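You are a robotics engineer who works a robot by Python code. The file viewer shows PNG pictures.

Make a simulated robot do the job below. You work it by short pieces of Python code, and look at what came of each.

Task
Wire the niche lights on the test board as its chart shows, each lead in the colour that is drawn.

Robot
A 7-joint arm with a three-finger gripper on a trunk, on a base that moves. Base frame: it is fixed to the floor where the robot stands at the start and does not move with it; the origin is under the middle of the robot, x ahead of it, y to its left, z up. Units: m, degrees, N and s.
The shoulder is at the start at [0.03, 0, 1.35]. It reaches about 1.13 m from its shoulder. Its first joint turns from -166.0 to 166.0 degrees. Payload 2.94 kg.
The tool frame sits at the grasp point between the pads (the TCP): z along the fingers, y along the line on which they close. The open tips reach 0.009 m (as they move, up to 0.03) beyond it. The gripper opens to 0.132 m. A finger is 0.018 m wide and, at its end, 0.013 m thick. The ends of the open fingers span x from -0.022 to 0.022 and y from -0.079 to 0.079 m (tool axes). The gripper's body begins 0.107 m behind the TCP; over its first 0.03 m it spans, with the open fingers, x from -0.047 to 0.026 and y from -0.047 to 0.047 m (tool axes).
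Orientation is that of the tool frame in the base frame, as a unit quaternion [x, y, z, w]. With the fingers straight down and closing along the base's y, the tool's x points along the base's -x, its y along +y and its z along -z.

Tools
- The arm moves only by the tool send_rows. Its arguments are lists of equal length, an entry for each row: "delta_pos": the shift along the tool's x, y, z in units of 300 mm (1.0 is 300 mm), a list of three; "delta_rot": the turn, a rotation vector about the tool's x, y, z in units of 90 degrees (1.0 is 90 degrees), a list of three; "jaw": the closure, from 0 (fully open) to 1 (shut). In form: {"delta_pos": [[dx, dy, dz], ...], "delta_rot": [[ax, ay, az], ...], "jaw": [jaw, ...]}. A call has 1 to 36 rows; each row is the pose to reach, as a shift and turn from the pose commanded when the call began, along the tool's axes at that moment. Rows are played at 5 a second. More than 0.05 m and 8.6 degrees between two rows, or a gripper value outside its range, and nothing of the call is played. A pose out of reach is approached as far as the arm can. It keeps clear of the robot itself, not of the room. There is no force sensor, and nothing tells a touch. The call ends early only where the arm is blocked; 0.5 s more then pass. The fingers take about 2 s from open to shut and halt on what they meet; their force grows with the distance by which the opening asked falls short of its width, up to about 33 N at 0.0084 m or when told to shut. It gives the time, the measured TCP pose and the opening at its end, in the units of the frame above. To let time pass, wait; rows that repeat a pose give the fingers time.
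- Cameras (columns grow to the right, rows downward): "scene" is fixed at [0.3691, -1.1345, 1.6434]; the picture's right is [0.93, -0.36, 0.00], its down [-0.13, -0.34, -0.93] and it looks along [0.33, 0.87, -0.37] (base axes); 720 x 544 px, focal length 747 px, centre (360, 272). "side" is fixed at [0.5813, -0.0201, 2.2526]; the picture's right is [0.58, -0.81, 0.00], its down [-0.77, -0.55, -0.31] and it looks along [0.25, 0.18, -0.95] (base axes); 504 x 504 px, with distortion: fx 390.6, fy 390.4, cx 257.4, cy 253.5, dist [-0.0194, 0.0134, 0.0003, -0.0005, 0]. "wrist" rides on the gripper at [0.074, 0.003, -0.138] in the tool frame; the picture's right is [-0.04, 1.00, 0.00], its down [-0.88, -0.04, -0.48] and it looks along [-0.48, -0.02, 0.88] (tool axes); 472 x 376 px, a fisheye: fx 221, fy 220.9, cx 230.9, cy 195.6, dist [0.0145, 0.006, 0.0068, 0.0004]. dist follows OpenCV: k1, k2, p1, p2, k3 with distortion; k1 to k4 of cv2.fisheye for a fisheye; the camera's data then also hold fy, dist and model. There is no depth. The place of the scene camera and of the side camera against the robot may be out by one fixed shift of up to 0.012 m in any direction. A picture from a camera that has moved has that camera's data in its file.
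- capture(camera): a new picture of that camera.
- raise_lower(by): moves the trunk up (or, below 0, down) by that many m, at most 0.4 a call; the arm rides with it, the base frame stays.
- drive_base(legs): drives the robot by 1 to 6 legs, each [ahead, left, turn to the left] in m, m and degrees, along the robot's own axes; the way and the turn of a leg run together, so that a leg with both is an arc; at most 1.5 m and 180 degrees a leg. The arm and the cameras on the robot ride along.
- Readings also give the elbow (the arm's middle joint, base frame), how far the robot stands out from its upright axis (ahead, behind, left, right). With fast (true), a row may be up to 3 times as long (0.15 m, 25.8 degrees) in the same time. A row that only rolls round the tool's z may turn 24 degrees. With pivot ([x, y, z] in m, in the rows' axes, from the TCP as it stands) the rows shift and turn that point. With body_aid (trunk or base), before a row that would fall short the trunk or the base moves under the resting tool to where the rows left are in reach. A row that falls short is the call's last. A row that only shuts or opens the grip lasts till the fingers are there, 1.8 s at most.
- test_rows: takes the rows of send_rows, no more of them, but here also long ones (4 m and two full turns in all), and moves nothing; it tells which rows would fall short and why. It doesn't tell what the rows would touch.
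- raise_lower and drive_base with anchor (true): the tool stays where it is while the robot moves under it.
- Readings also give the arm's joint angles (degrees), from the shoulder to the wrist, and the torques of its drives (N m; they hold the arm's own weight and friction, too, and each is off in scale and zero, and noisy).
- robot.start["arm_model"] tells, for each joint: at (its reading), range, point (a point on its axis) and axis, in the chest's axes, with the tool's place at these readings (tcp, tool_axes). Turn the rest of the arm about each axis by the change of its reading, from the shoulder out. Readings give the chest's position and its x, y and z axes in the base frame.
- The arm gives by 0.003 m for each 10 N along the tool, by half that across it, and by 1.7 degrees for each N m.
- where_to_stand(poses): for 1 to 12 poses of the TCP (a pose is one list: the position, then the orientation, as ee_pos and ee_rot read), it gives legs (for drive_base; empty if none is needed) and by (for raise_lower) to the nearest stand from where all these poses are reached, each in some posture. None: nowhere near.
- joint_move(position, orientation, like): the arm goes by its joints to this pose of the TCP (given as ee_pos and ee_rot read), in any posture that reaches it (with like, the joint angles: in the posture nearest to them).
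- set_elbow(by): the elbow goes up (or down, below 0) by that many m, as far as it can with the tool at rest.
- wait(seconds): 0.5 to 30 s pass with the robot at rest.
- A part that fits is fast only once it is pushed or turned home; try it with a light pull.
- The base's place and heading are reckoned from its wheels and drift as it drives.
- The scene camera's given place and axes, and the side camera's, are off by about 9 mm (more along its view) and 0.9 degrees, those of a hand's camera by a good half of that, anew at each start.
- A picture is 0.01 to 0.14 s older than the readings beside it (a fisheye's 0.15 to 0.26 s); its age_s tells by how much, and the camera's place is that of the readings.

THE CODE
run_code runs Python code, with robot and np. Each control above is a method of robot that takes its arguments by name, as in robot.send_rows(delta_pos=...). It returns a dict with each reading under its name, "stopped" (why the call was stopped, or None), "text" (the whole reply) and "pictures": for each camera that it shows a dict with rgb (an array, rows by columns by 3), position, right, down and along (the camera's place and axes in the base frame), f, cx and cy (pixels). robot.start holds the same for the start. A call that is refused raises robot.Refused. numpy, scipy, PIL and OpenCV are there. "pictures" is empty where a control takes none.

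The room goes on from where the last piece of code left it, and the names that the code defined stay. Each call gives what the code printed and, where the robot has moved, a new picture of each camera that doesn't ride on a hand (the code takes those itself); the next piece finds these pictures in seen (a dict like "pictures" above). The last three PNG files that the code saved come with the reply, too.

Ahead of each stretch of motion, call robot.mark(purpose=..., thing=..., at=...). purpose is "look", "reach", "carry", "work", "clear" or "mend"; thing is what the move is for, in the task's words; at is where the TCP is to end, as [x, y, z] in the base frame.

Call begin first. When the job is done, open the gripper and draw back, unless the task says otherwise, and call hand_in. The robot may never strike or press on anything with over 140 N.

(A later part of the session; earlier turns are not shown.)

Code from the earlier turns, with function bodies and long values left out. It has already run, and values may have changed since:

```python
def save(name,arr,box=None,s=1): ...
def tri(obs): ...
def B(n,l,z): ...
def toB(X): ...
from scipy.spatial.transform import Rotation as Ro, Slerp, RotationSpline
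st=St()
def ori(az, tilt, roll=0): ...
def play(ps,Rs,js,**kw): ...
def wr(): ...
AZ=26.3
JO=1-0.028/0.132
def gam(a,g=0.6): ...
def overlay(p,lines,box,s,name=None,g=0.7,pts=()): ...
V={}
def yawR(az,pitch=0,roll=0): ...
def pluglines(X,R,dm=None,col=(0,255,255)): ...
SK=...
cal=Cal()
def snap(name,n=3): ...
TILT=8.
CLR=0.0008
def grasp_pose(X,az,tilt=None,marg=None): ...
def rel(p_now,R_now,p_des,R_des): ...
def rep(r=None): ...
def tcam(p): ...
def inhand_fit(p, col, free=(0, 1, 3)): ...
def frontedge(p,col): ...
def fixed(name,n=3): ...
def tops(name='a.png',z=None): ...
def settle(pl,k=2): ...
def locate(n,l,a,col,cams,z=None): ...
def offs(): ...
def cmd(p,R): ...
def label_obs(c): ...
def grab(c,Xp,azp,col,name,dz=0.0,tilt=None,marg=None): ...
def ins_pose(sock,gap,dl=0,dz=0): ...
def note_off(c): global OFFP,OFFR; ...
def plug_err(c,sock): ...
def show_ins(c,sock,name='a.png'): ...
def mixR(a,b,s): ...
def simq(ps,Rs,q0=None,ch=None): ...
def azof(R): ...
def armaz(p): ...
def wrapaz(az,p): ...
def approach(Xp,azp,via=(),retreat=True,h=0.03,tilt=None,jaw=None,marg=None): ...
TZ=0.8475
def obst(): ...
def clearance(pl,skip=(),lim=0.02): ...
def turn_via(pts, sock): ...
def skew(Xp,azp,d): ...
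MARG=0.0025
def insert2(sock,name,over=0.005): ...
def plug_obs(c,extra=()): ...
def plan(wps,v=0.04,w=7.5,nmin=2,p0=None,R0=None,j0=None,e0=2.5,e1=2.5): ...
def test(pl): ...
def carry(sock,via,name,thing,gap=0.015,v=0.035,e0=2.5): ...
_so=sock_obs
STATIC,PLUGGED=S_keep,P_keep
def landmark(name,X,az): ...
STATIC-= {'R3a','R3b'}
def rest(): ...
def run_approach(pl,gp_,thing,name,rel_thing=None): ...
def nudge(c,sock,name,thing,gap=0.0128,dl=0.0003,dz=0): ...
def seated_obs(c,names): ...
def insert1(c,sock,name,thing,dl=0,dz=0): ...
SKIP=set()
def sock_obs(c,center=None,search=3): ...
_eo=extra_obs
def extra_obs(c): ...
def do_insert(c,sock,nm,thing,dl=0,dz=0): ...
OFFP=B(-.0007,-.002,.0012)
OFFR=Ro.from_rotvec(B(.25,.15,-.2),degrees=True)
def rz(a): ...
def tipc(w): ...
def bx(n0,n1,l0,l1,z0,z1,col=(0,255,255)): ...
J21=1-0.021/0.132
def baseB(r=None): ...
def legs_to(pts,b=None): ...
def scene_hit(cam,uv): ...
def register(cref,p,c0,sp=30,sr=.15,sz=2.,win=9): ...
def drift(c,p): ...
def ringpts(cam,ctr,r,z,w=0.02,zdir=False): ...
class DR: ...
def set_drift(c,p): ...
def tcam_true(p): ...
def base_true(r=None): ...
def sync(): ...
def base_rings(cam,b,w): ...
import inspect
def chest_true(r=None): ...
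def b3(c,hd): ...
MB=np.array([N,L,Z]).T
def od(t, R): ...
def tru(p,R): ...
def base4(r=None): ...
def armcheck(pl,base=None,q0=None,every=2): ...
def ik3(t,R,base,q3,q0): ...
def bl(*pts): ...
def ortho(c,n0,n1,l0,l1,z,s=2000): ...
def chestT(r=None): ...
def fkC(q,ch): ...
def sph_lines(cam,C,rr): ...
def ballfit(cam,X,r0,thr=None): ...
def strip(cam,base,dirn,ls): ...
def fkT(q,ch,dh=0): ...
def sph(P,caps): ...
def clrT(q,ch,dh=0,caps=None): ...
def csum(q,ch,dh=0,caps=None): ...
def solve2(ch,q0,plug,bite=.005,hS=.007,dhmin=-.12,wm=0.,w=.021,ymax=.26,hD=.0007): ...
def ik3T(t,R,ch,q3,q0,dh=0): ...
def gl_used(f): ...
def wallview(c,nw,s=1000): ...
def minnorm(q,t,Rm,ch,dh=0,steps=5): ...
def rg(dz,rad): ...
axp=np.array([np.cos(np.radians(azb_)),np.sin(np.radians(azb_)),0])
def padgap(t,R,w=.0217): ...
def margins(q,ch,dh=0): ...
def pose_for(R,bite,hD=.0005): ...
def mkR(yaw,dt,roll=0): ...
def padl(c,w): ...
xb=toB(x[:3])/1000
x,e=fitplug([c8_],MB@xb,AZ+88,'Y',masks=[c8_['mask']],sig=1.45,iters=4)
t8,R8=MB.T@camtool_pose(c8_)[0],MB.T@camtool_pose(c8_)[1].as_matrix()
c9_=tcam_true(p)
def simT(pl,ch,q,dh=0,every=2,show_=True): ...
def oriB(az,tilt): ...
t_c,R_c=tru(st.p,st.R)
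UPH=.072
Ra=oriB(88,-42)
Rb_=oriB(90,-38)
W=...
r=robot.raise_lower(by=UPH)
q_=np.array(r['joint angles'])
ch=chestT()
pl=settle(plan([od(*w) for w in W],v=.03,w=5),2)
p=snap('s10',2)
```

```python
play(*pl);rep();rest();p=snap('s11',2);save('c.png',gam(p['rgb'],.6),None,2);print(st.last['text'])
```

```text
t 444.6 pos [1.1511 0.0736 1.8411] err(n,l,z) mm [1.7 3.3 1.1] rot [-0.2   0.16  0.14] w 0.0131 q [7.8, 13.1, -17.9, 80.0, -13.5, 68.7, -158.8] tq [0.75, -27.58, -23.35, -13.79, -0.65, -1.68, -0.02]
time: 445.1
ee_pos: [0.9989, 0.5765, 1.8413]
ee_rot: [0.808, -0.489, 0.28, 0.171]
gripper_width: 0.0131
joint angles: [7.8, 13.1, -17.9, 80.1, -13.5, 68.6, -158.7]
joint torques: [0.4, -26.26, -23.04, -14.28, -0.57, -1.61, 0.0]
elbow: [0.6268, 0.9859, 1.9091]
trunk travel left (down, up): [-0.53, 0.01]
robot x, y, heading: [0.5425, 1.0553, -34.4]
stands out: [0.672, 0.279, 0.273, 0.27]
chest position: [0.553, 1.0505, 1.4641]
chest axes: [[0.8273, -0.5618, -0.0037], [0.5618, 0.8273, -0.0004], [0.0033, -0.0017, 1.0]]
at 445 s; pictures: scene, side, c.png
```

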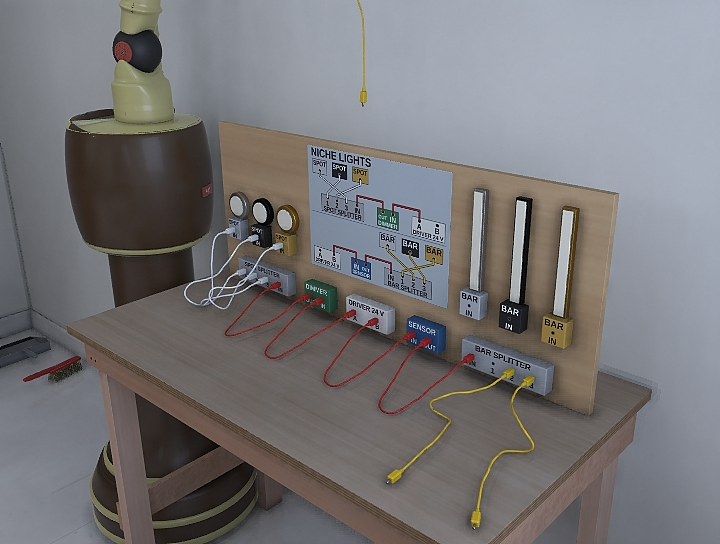

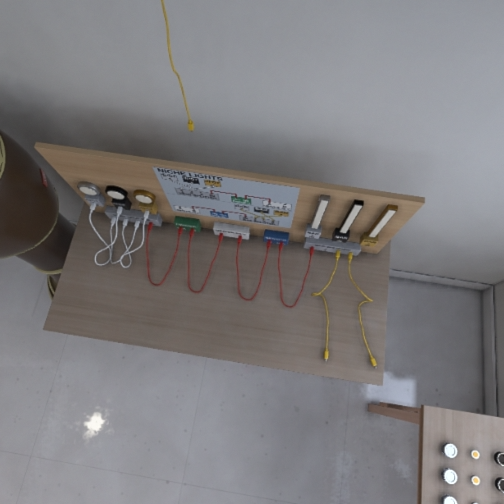

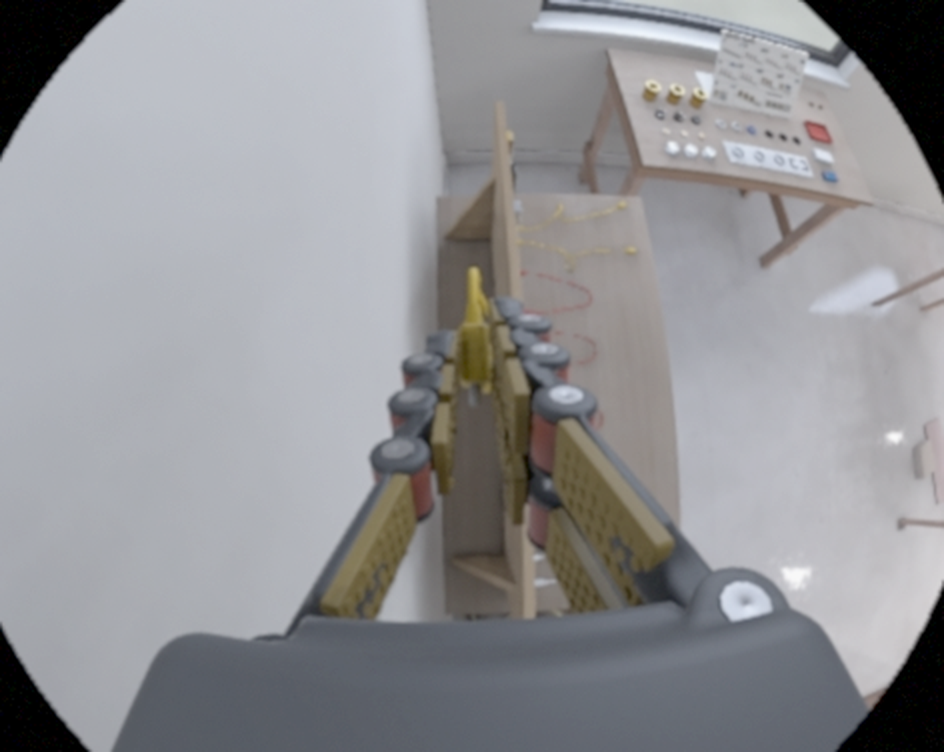

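```python
cs=fixed('scene',2);cd=fixed('side',2)
X,e=tri([(cs,362,106),(cd,192,132)]);print('tail tip',toB(X),e,'TCP',tru(st.p,st.R)[0])
r=st.last;q_=np.array(r['joint angles']);ch=chestT()
W=[((1.0,.10,1.83),oriB(55,-32)),((.85,.125,1.78),oriB(5,-20)),((.73,.135,1.71),oriB(-45,-10)),((.665,.14,1.665),oriB(-90,-5))]
pl=settle(plan([od(*w) for w in W],v=.025,w=7),2);Q=simT(pl,ch,q_,0,3);ok=test(pl)
```

```text
tail tip [ 1.1154 -0.0169  1.3634] [0.0012, 0.0012] TCP [1.14 0.06 1.84]
0 [1.134 0.062 1.84 ] [   8.   14.  -18.   79.  -14.   70. -158.] top 2.11 [560. 634.  60.  65.] {}
3 [1.064 0.084 1.837] [  11.   13.  -18.   80.  -20.   77. -145.] top 2.12 [561. 638.  87. 103.] {}
6 [0.989 0.102 1.828] [  16.   14.  -18.   78.  -23.   85. -132.] top 2.12 [560. 635. 123. 142.] {}
9 [0.919 0.115 1.809] [  24.   17.  -18.   75.  -23.   93. -118.] top 2.11 [555. 625. 179. 200.] {}
12 [0.855 0.124 1.782] [  32.   21.  -17.   71.  -20.  100. -104.] top 2.09 [545. 611. 250. 270.] {}
15 [0.795 0.13  1.751] [ 40.  25. -16.  69. -16. 102. -89.] top 2.07 [535. 603. 330. 349.] {}
18 [0.743 0.134 1.718] [ 47.  28. -15.  67. -11. 103. -73.] top 2.04 [523. 596. 411. 427.] {}
21 [0.703 0.137 1.692] [ 53.  30. -15.  67.  -7. 103. -54.] top 2.02 [515. 593. 473. 480.] {}
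24 [0.672 0.14  1.67 ] [ 57.  31. -14.  67.  -3. 100. -35.] top 2.0 [509. 593. 520. 526.] {}
27 [0.665 0.14  1.665] [ 58.  31. -14.  67.  -2. 100. -30.] top 1.99 [508. 594. 530. 537.] {}
28 [0.665 0.14  1.665] [ 58.  31. -14.  67.  -2. 100. -30.] top 1.99 [508. 594. 530. 537.] {}
29 every row is in reach
at 447 s; pictures: scene, side
```

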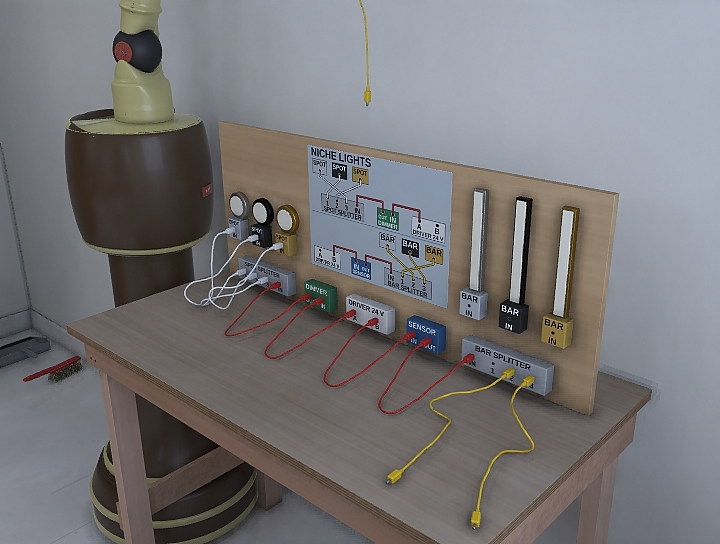

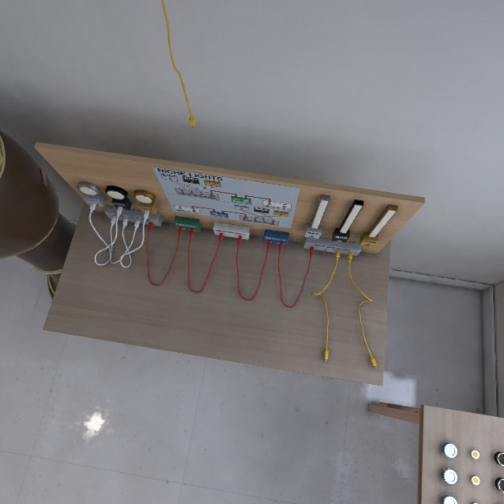

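```python
ANCH=(np.array([.665,.13,1.62]),oriB(-90,-3))
W=[((1.0,.10,1.83),oriB(55,-32)),((.85,.12,1.77),oriB(5,-20)),((.73,.127,1.68),oriB(-45,-10)),ANCH]
pl=settle(plan([od(*w) for w in W],v=.025,w=7),2);Q=simT(pl,ch,q_,0,50);ok=test(pl)
b_now=np.array([ch[0][0]-.004,ch[0][1]+.007,-61.5]);print(b_now)
ROUTE=[(.945,.765,-61.5),(.50,.775,-61.5),(.26,.52,-61.5),(.264,-.12,-26.3)]
qq=Q[-1];prev=b_now
for w_ in ROUTE:
    for s in np.linspace(0,1,5)[1:]:
        b_=prev+s*(np.array(w_)-prev);chs=(np.array([b_[0],b_[1],1.464])+rz(b_[2])@[.007,0,0],rz(b_[2]));qq=minnorm(qq,*ANCH,chs,steps=3)
    print(w_,np.round(qq),round(np.linalg.norm(fkT(qq,chs)[0]-ANCH[0]),4));prev=np.array(w_)
print(legs_to(ROUTE,b_now))
```

```text
0 [1.134 0.062 1.84 ] [   8.   14.  -18.   79.  -14.   70. -158.] top 2.11 [560. 634.  60.  65.] {}
28 [0.665 0.13  1.62 ] [ 58.  30. -12.  74.  -1.  91. -30.] top 1.95 [512. 597. 530. 537.] {}
29 every row is in reach
[  0.9592   0.6968 -61.5   ]
(0.945, 0.765, -61.5) [ 54.  39. -13.  60.  -1.  97. -26.] 0.0
(0.5, 0.775, -61.5) [ 15.  32. -12.  71.   1.  93.  13.] 0.0
(0.26, 0.52, -61.5) [-18.  16. -11.  91.   2.  85.  46.] 0.0
(0.264, -0.12, -26.3) [-60.   4. -10. 105.   3.  79. 124.] 0.0
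[[-0.0667, 0.0201, 0.0], [-0.2211, -0.3863, 0.0], [0.1096, -0.3326, 0.0], [0.4538, -0.4657, 35.2]]
at 447 s; pictures: scene, side
```

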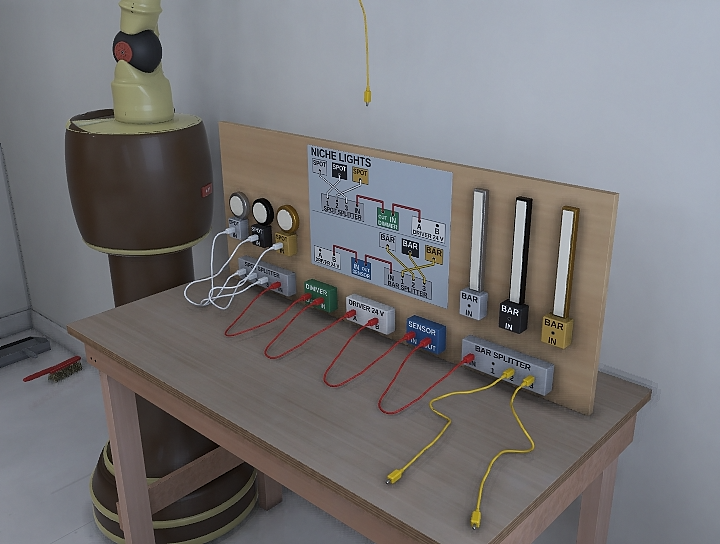

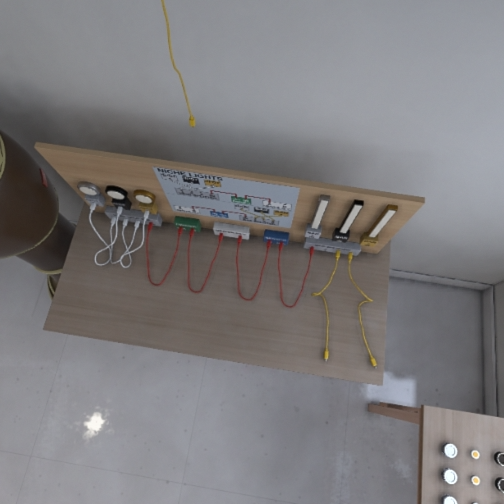

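```python
robot.mark(purpose='carry',thing='third yellow lead',at=[round(float(x),3) for x in pl[0][-1]])
play(*pl);rep();rest();p=snap('s12',4);save('c.png',gam(p['rgb'],.7),None,2);print(st.last['text']);print(chestT()[0])
```

```text
t 454.0 pos [0.6758 0.1333 1.6236] err(n,l,z) mm [2.6 1.6 3.6] rot [-0.19  0.23  0.09] w 0.0127 q [57.8, 25.9, -7.6, 73.5, -1.5, 90.3, -29.4] tq [0.64, -37.09, -30.02, -13.37, 0.03, 0.38, -0.06]
time: 454.5
ee_pos: [0.5469, 0.4184, 1.6235]
ee_rot: [0.519, 0.854, 0.011, -0.022]
gripper_width: 0.0127
joint angles: [57.8, 26.0, -7.6, 73.4, -1.5, 90.4, -29.4]
joint torques: [0.37, -38.62, -29.39, -12.91, -0.02, 0.22, 0.0]
elbow: [0.5636, 0.8268, 1.8664]
trunk travel left (down, up): [-0.53, 0.01]
robot x, y, heading: [0.5425, 1.0553, -34.4]
stands out: [0.423, 0.279, 0.27, 0.586]
chest position: [0.548, 1.0486, 1.4653]
chest axes: [[0.8273, -0.5618, -0.003], [0.5618, 0.8273, 0.0031], [0.0008, -0.0042, 1.0]]
[0.9579 0.6904 1.4653]
at 455 s; pictures: scene, side, c.png
```

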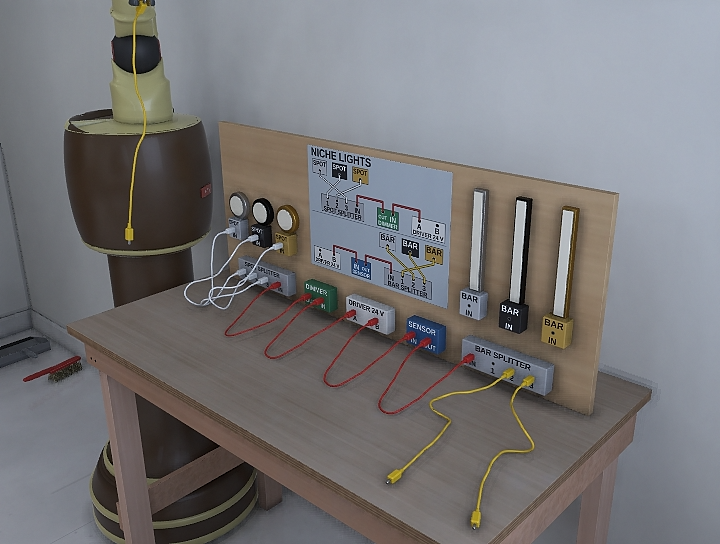

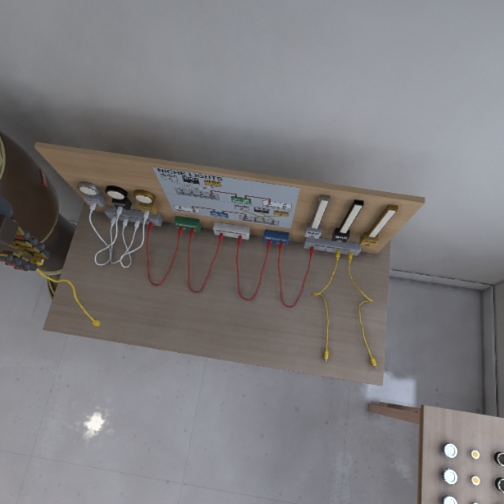

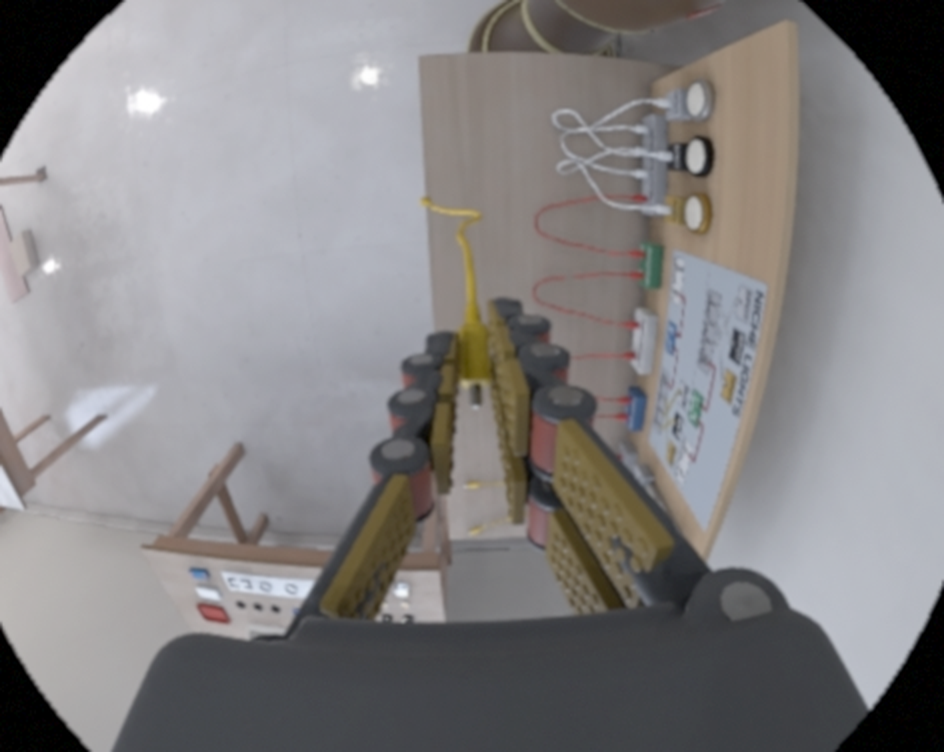

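```python
cA_=tcam_true(V['s12'])
lg=legs_to(ROUTE,(.957,.701,-61.5));print(lg)
robot.mark(purpose='carry',thing='third yellow lead',at=[round(float(x),3) for x in st.p])
r=robot.drive_base(legs=lg,anchor=True);st.last=r;print(r['text']);rest();sync();p=snap('s13',4);save('c.png',gam(p['rgb'],.7),None,2);print(chest_true())
```

```text
[[-0.062, 0.02, 0.0], [-0.2211, -0.3863, 0.0], [0.1096, -0.3326, 0.0], [0.4538, -0.4657, 35.2]]
time: 485.9
ee_pos: [0.536, 0.4201, 1.6232]
ee_rot: [0.51, 0.86, 0.011, -0.022]
gripper_width: 0.0127
joint angles: [-60.7, -3.2, 2.5, 99.2, 2.6, 79.8, 123.7]
joint torques: [0.55, -21.35, -24.07, -13.26, 0.16, -0.08, -0.05]
elbow: [0.3513, 0.0338, 1.9127]
trunk travel left (down, up): [-0.529, 0.011]
robot x, y, heading: [0.3044, 0.0066, 2.0]
stands out: [0.305, 0.284, 0.486, 0.273]
chest position: [0.3101, 0.014, 1.4649]
chest axes: [[0.9994, 0.0354, -0.0018], [-0.0354, 0.9994, -0.0033], [0.0017, 0.0034, 1.0]]
(array([ 0.2712, -0.1197,  1.4649]), np.float64(-25.31192144722836))
at 486 s; pictures: scene, side, c.png
```

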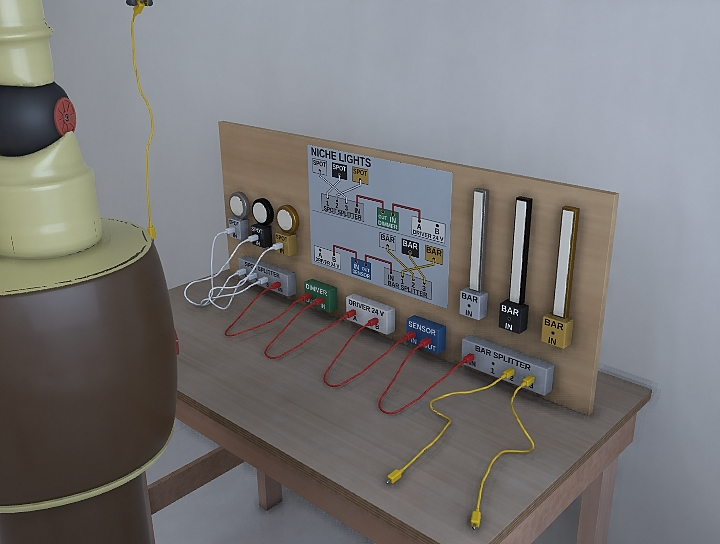

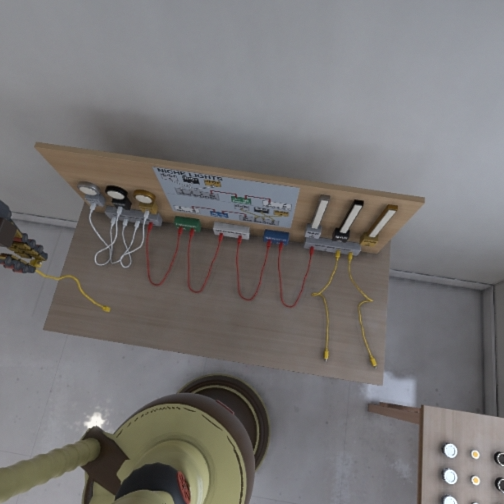

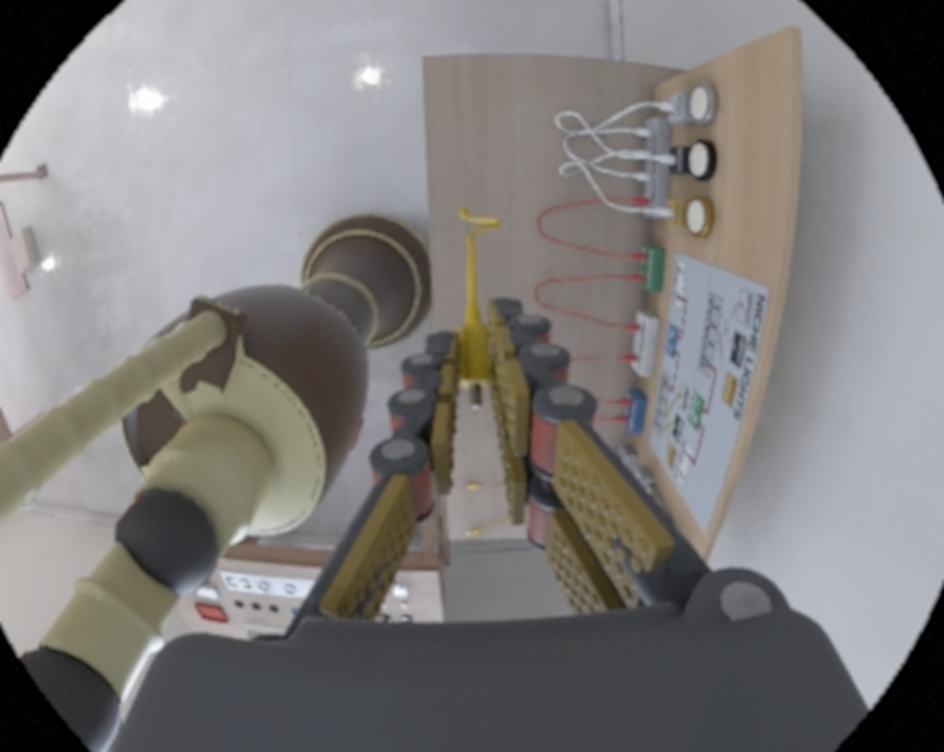

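```python
c0_=tcam_true(V['s13']);print(toB(cA_['position']),toB(c0_['position']))
cB_,x_=register(cA_,V['s13'],c0_,sp=20,sr=.15,sz=2.)
set_drift(cB_,V['s13']);print(DR.yaw,DR.t);DR.t[2]=0;print(chest_true())
cs=fixed('scene',2);cd=fixed('side',2)
cT=tcam_true(V['s13'])
overlay(cT,[(bl((.578,.485,TZ),(.578,0,TZ),(.578,-.71,TZ)),(255,0,0)),(bl((.578,.485,TZ),(1.05,.485,TZ)),(255,0,0)),(bl((1.054,.442,TZ),(1.054,.442,1.288),(1.054,0,1.288),(1.054,-.662,1.288)),(255,0,0))],(190,0,430,300),4,'c.png',.8,pts=[(cal.P[k],(0,0,255)) for k in SK])
save('a.png',cs['rgb'],(100,150,220,270),6);save('b.png',cd['rgb'],(50,250,170,370),6)
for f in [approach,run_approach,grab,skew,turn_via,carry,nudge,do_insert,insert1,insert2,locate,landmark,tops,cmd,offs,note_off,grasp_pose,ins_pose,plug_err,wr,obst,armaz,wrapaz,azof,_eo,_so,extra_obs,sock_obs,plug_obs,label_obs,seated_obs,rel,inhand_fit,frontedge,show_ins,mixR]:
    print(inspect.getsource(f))
```

```text
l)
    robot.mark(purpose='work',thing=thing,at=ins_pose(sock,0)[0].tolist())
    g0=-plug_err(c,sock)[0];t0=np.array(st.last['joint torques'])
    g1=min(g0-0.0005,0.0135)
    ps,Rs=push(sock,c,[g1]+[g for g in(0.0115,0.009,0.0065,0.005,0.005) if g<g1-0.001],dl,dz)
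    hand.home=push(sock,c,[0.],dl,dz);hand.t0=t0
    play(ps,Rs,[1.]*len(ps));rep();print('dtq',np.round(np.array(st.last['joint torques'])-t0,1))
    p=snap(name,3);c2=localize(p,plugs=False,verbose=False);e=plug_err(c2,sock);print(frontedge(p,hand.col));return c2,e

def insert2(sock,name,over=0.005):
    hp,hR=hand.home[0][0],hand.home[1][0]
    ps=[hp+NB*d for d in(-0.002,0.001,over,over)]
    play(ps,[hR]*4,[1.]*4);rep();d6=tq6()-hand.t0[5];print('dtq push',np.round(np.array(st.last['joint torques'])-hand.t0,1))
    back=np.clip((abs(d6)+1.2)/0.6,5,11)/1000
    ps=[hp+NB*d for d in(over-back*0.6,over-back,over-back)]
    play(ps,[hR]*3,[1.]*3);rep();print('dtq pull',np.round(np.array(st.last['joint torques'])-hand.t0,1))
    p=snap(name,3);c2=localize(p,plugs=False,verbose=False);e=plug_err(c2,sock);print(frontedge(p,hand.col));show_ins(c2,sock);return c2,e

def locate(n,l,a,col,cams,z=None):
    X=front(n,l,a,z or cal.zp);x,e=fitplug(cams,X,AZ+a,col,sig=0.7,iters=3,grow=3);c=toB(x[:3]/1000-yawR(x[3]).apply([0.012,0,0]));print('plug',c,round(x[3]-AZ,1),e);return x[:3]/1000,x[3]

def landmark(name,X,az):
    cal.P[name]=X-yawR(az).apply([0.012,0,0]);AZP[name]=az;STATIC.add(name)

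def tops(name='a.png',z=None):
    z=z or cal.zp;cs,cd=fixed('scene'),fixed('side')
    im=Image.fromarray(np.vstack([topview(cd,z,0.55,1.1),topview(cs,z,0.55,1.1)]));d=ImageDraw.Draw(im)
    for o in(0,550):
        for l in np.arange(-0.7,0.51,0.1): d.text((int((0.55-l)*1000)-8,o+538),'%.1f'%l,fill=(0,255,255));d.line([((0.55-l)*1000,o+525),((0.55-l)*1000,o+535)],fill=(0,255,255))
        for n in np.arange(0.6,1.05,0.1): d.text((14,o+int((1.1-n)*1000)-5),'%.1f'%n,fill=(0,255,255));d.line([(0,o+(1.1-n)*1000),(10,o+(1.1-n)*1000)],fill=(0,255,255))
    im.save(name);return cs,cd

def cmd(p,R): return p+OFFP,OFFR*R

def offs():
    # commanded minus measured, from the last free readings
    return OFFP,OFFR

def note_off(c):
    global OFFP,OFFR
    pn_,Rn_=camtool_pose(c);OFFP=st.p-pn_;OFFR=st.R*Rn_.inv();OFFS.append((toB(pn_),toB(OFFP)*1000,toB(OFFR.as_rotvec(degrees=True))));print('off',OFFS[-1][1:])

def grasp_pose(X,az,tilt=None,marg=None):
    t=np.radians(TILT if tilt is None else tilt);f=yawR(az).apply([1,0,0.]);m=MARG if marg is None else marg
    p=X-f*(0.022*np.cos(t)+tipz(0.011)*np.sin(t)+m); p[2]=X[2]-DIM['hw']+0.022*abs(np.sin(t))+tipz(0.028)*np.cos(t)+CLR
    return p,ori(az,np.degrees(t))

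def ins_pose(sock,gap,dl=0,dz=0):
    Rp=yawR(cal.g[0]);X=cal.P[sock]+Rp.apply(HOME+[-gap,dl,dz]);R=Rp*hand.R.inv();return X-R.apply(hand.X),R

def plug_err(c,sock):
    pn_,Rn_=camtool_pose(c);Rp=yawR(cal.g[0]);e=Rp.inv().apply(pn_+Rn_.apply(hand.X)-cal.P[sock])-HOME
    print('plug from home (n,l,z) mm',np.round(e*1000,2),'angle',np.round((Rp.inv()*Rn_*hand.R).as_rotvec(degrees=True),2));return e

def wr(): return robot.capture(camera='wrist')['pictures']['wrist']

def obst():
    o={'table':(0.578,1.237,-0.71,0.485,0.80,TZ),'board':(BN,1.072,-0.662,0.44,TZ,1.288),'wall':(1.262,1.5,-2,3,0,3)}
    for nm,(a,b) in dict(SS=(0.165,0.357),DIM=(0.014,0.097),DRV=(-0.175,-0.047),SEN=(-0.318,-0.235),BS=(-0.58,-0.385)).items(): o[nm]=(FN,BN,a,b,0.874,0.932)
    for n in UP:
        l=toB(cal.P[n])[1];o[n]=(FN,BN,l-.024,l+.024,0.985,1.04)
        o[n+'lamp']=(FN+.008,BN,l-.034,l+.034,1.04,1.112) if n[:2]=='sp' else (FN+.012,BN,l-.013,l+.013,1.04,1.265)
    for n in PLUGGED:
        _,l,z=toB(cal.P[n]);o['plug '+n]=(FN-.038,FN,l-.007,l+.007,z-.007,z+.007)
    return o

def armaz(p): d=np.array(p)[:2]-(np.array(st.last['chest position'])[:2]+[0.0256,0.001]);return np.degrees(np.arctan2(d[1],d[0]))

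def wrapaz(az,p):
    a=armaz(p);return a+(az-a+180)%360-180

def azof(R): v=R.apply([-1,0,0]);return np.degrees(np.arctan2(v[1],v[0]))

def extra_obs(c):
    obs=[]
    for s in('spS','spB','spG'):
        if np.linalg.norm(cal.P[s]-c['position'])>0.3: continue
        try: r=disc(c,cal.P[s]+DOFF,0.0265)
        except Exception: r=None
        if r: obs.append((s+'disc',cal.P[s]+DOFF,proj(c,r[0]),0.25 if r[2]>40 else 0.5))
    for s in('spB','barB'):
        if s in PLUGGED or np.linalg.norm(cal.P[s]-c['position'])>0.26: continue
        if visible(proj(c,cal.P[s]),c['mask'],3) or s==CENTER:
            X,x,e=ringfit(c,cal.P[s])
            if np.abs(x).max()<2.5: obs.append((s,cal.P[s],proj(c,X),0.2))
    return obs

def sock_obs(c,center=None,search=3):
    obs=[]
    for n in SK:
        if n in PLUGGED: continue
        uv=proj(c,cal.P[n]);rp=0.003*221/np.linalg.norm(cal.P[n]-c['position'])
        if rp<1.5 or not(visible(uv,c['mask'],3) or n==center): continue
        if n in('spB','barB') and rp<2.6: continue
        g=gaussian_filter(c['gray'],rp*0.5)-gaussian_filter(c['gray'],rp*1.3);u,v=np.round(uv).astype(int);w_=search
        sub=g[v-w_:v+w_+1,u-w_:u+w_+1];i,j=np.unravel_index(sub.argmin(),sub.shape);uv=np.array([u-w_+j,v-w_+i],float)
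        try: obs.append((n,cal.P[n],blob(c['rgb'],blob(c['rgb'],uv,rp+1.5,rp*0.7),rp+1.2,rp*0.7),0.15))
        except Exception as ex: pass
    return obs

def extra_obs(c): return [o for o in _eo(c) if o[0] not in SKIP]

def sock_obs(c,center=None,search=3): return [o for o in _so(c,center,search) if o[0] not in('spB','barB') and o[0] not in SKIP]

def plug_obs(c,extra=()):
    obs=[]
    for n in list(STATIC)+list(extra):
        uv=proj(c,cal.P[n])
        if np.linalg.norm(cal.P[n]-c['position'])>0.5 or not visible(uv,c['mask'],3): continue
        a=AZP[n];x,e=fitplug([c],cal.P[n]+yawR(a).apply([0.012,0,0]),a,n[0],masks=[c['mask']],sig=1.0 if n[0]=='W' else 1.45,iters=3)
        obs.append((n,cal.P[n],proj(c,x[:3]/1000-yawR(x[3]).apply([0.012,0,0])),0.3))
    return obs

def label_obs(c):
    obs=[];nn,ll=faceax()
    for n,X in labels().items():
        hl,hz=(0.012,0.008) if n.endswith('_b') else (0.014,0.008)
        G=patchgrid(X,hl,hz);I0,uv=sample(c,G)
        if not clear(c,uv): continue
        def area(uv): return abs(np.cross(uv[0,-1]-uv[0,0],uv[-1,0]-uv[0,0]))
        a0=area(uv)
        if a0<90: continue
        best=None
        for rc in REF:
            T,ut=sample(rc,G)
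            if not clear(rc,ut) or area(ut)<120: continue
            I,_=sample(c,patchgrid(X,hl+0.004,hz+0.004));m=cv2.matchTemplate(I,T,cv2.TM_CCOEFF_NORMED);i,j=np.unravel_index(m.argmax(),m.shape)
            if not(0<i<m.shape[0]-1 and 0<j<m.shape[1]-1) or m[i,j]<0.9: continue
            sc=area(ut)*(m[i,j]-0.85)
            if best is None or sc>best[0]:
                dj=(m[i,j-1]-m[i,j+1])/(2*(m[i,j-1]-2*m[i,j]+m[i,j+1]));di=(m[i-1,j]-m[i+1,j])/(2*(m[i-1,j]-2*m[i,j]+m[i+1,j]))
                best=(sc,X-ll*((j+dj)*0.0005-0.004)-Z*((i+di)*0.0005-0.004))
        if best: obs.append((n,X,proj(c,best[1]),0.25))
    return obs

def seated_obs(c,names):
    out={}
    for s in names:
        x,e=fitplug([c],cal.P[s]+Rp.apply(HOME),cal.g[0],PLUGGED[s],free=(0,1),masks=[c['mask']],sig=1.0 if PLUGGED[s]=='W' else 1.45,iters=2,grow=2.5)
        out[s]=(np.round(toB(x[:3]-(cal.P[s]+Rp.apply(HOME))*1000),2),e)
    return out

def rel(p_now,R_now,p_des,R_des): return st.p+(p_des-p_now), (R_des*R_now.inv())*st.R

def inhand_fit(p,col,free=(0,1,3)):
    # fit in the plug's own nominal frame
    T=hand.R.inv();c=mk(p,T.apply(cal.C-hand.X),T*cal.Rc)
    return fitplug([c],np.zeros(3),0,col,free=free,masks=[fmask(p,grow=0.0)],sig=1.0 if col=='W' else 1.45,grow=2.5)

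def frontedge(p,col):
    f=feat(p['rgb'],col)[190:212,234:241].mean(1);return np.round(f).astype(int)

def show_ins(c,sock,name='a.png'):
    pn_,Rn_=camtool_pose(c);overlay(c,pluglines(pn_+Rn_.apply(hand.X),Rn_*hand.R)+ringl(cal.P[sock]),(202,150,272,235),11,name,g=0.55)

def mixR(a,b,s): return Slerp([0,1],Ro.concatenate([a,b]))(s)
at 486 s; pictures: c.png, a.png, b.png
```

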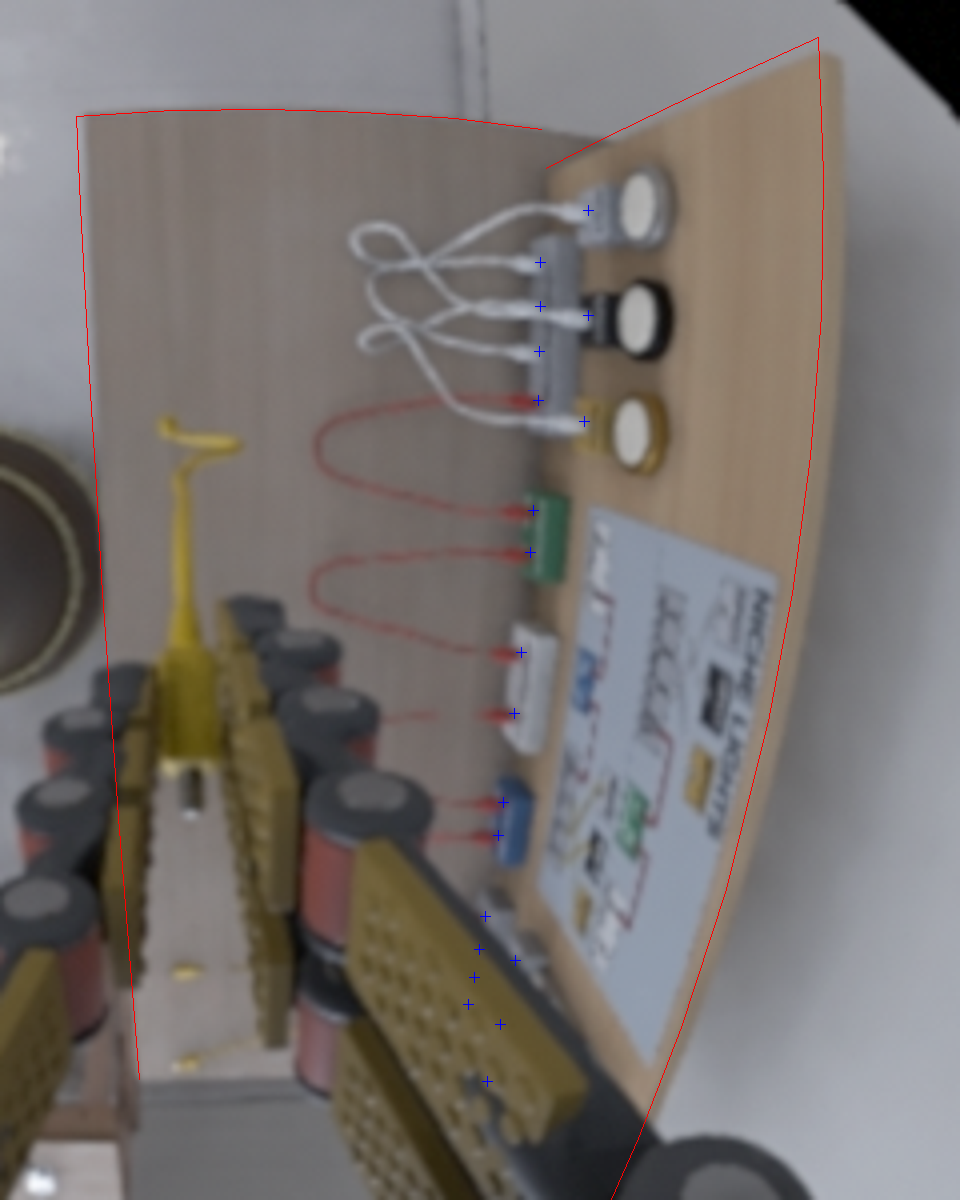

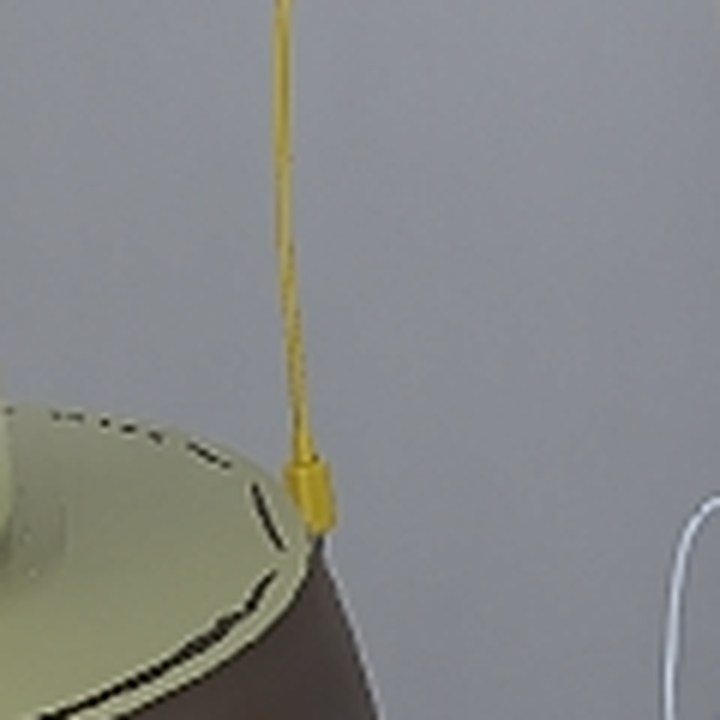

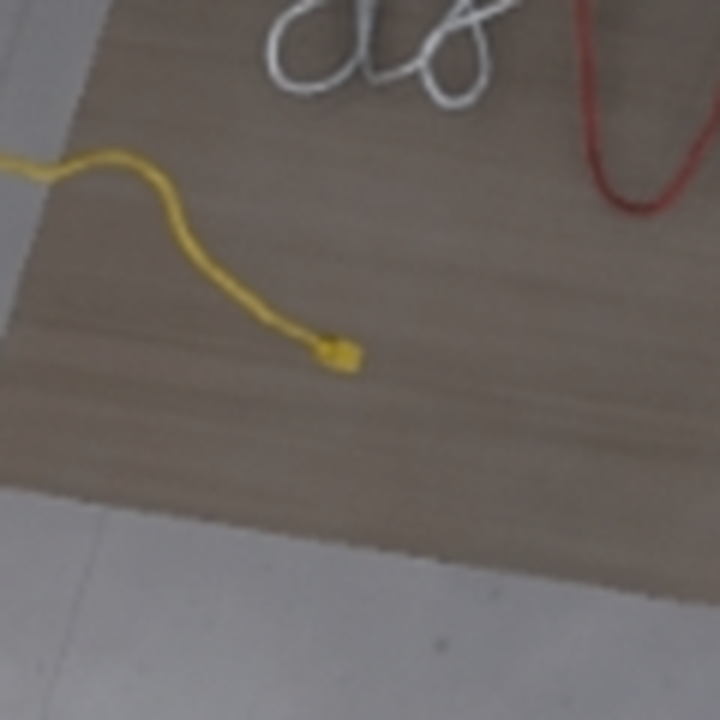

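```python
print(x_,DR.yaw,DR.t,chest_true(),TILT,MARG,CLR,JO,J21,OFFP,OFFR.as_rotvec(degrees=True),STATIC,SKIP,PLUGGED)
X,e=tri([(cs,153.5,242),(cd,110.5,310.5)]);print('tail tip',toB(X),e,'TCP',tru(st.p,st.R)[0])
cs,cd=tops('a.png')
```

```text
[ 7.5889 -3.3267  1.0563 -0.0121  0.1695 -0.632 ] -1.6667883103774928 [-0.0109  0.0075  0.    ] (array([ 0.2737, -0.1217,  1.4649]), np.float64(-25.943874014336526)) 8.0 0.0025 0.0008 0.7878787878787878 0.8409090909090909 [ 0.0015 -0.0029  0.0008] [ 0.4334  0.1338 -0.17  ] {'Y2f', 'Y1f'} set() {'DIMIN': 'R', 'A': 'R', 'BSIN': 'R', 'SENOUT': 'R', 'BS3': 'Y', 'SS1': 'W', 'SS2': 'W', 'SENIN': 'R', 'B': 'R', 'SS3': 'W', 'BS2': 'Y', 'DIMOUT': 'R', 'SSIN': 'R', 'spS': 'W', 'spB': 'W', 'spG': 'W'}
tail tip [0.6525 0.1625 1.1164] [0.0012, 0.0012] TCP [0.6648 0.1305 1.6232]
at 486 s; pictures: a.png
```

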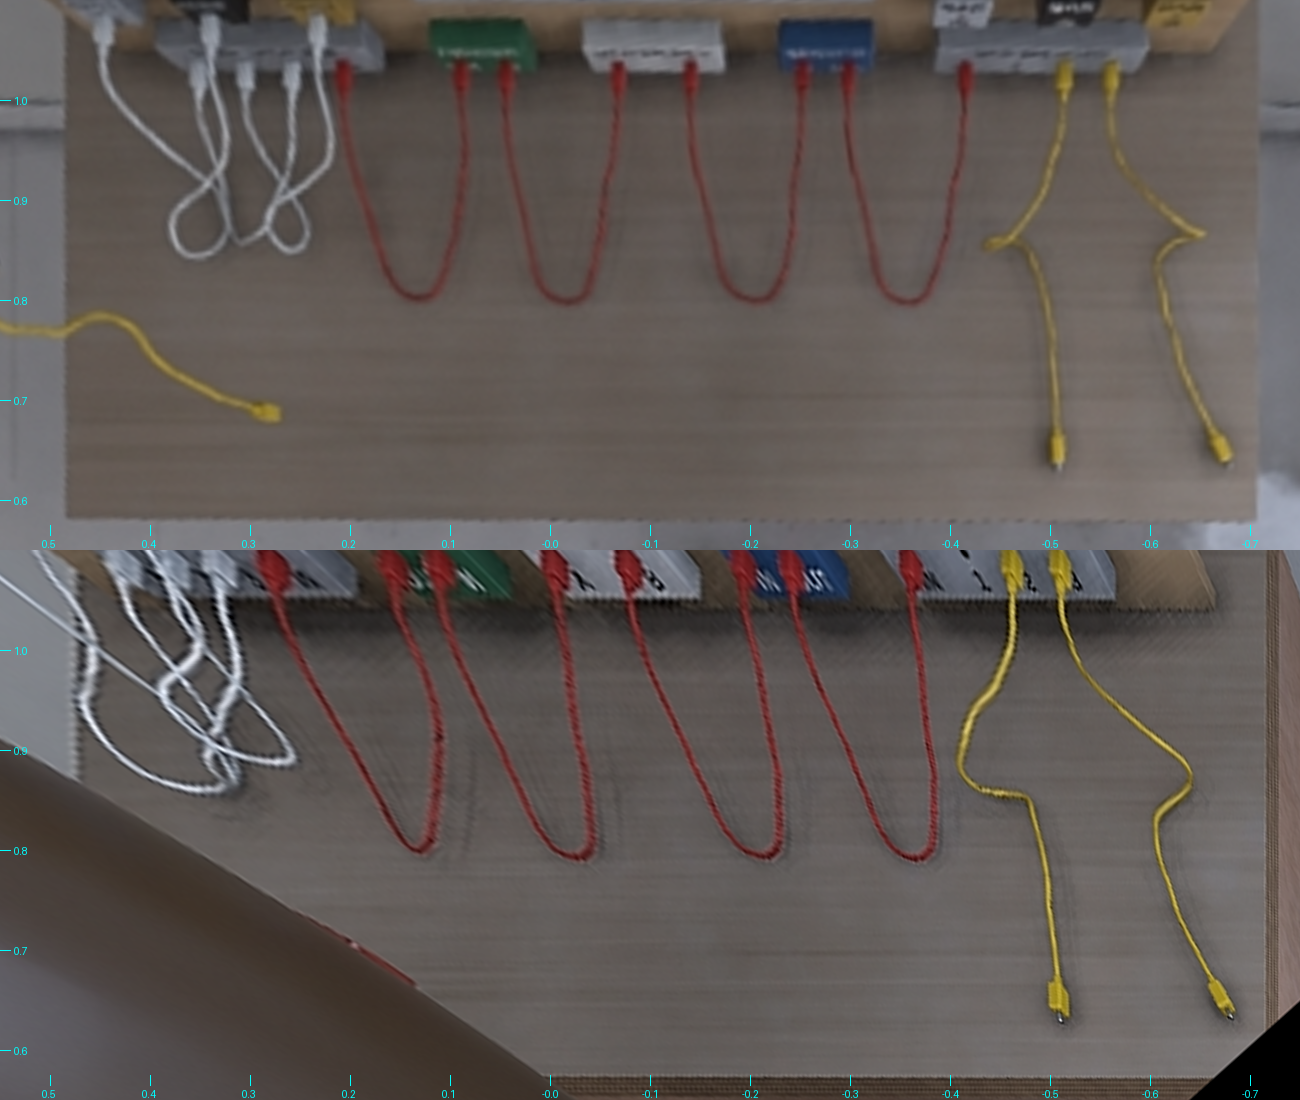

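```python
robot_raw=robot
def fixr(r,M,t):
    if not isinstance(r,dict): return r
    r=dict(r);RM=Ro.from_matrix(M)
    for k in('ee_pos','chest position','elbow'):
        if k in r: r[k]=(M@np.array(r[k])+t).tolist()
    if 'ee_rot' in r: r['ee_rot']=(RM*Ro.from_quat(r['ee_rot'])).as_quat().tolist()
    if 'chest axes' in r: r['chest axes']=(np.array(r['chest axes'])@M.T).tolist()
    if r.get('pictures') and 'wrist' in r['pictures']:
        w=dict(r['pictures']['wrist']);w['position']=M@np.array(w['position'])+t
        for k in('right','down','along'): w[k]=M@np.array(w[k])
        r['pictures']=dict(r['pictures'],wrist=w)
    return r
class TrueFrame:
    # the same controls, with readings corrected for the wheels' drift
    def __init__(s,rb,M,t): s.rb,s.M,s.t=rb,M.copy(),t.copy()
    def mark(s,purpose,thing,at): return s.rb.mark(purpose=purpose,thing=thing,at=[round(float(x),4) for x in s.M.T@(np.array(at)-s.t)])
    def __getattr__(s,k):
        f=getattr(s.rb,k)
        return (lambda **kw:fixr(f(**kw),s.M,s.t)) if callable(f) and k!='Refused' else f
def reframe(M,t):
    st.p=M@st.p+t;st.R=Ro.from_matrix(M)*st.R;st.last=fixr(st.last,M,t)
RT=TrueFrame(robot_raw,DR.M,DR.t);robot=RT;reframe(DR.M,DR.t);DR.M=np.eye(3);DR.t=np.zeros(3);DR.yaw=0.
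print(toB(st.p),chest_true(),toB(wr()['position']),toB(cB_['position']))
Xh=R8.T@(xb-t8);axh=R8.T@axp;print(Xh,axh);Xh[1]=-.0005;ph=np.degrees(np.arctan2(-axh[2],-axh[0]));print('pin leans back by',ph)
RH=ori(0,-ph).inv()
overlay(tcam(V['s13']),pluglines(Xh,RH),(197,140,277,225),11,'a.png',g=.6);overlay(tcam(V['s9']),pluglines(Xh,RH),(197,140,277,225),11,'b.png',g=.6)
```

```text
[0.6648 0.1305 1.6232] (array([ 0.2737, -0.1217,  1.4649]), np.float64(-25.943874014336526)) [0.6653 0.1989 1.7645] [0.6632 0.1951 1.7641]
[-0.0129 -0.0021  0.0271] [-0.6804 -0.2228 -0.6982]
pin leans back by 45.740034827023194
at 486 s; pictures: a.png, b.png
```

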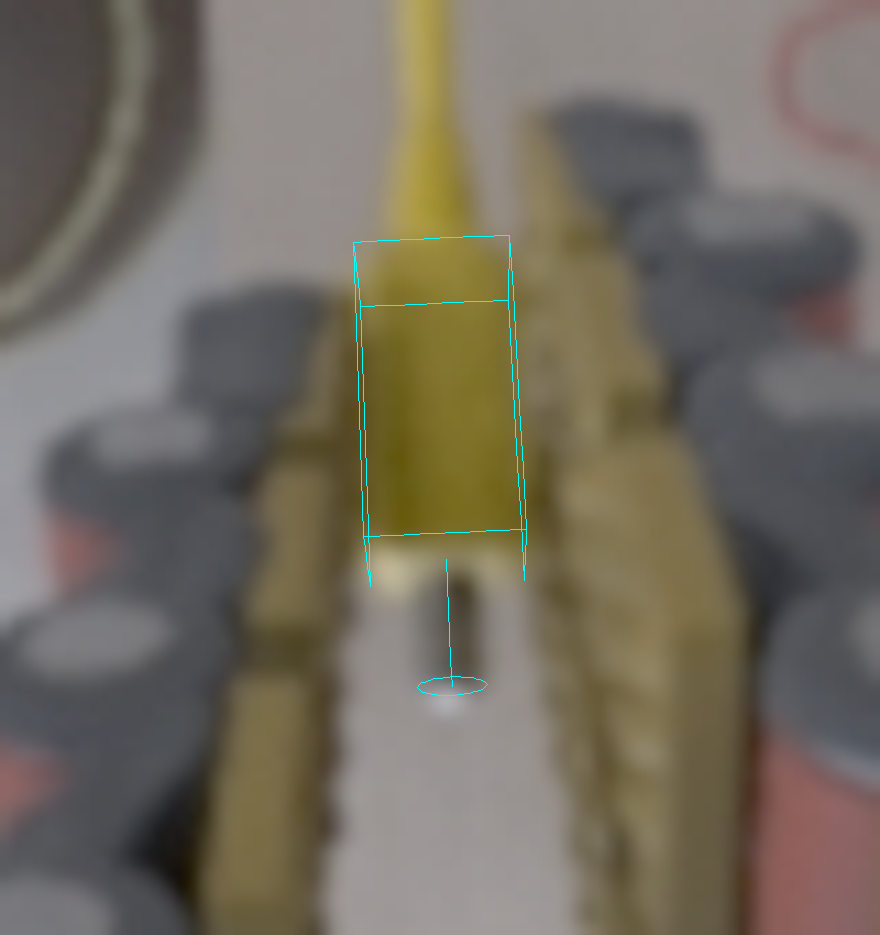

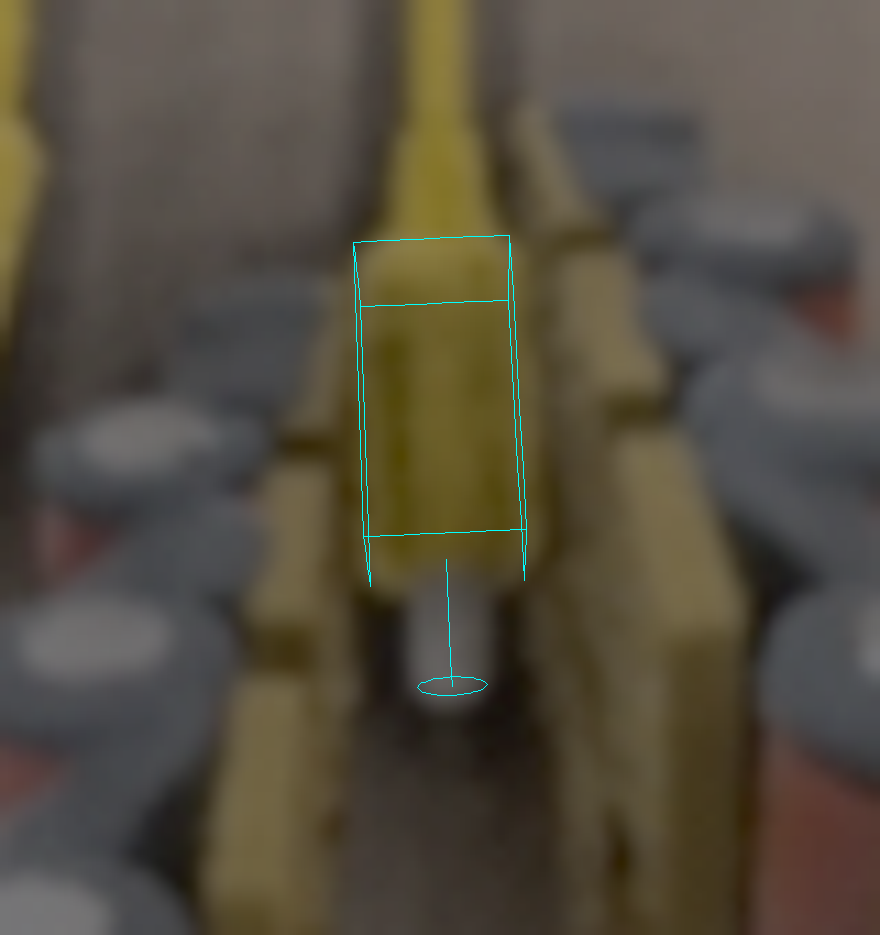

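```python
azE,tiE=-35,-33
RE=ori(AZ+azE,tiE);pE=B(.735,-.425,TZ+.0125+.0008)-RE.apply(Xh)+B(0,0,.0003)
print('end',toB(pE),'lowest',round((np.array([pE+RE.apply(Xh+RH.apply(v)) for v in([-.024,0,-.006],[-.036,0,-.0024],[0,0,-.006])])[:,2].min()-TZ)*1000,1),round((RE.apply(tipc(.028))[:,2].min()+pE[2]-TZ)*1000,1))
robot.mark(purpose='carry',thing='third yellow lead',at=pE.tolist())
pold=st.p.copy();r=robot.raise_lower(by=-0.255);st.last=r;sync();rep()
W=[(B(.675,.03,1.345),ori(AZ-90,-8)),(B(.68,-.10,1.275),ori(AZ-88,-15)),(B(.68,-.23,1.155),ori(AZ-80,-22)),(B(.688,-.34,1.02),ori(AZ-62,-29)),(pE+B(-.018,.018,.04),ori(AZ-42,-32)),(pE+B(0,0,.004),RE)]
pl=settle(plan(W,v=.03,w=6,e0=3,e1=5),2);ok=test(pl);clearance(pl);print(np.round(simq(pl[0][::5],pl[1][::5])))
```

```text
end [ 0.7385 -0.4269  0.8909] lowest 2.5 6.5
t 490.0 pos [0.6663 0.1384 1.3684] err(n,l,z) mm [0. 0. 0.] rot [0. 0. 0.] w 0.0127 q [-60.7, -3.4, 2.9, 99.1, 2.6, 79.6, 123.7] tq [0.44, -20.21, -23.52, -13.32, 0.18, -0.13, -0.03]
28 every row is in reach
clearance {'table': (0.0108, 25)}
[[-61.  -3.   3.  99.   3.  79. 122.   0.]
 [-38. -12.   6. 111.  11.  74.  98.   0.]
 [-11.  -9.  13. 117.  18.  68.  61.   0.]
 [  5.   7.  20. 110.  18.  64.  30.   0.]
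 [ 10.  33.  20.  90.   7.  67.   9.   0.]
 [  8.  47.  18.  78.   0.  70.   0.   0.]]
at 490 s; pictures: scene, side
```

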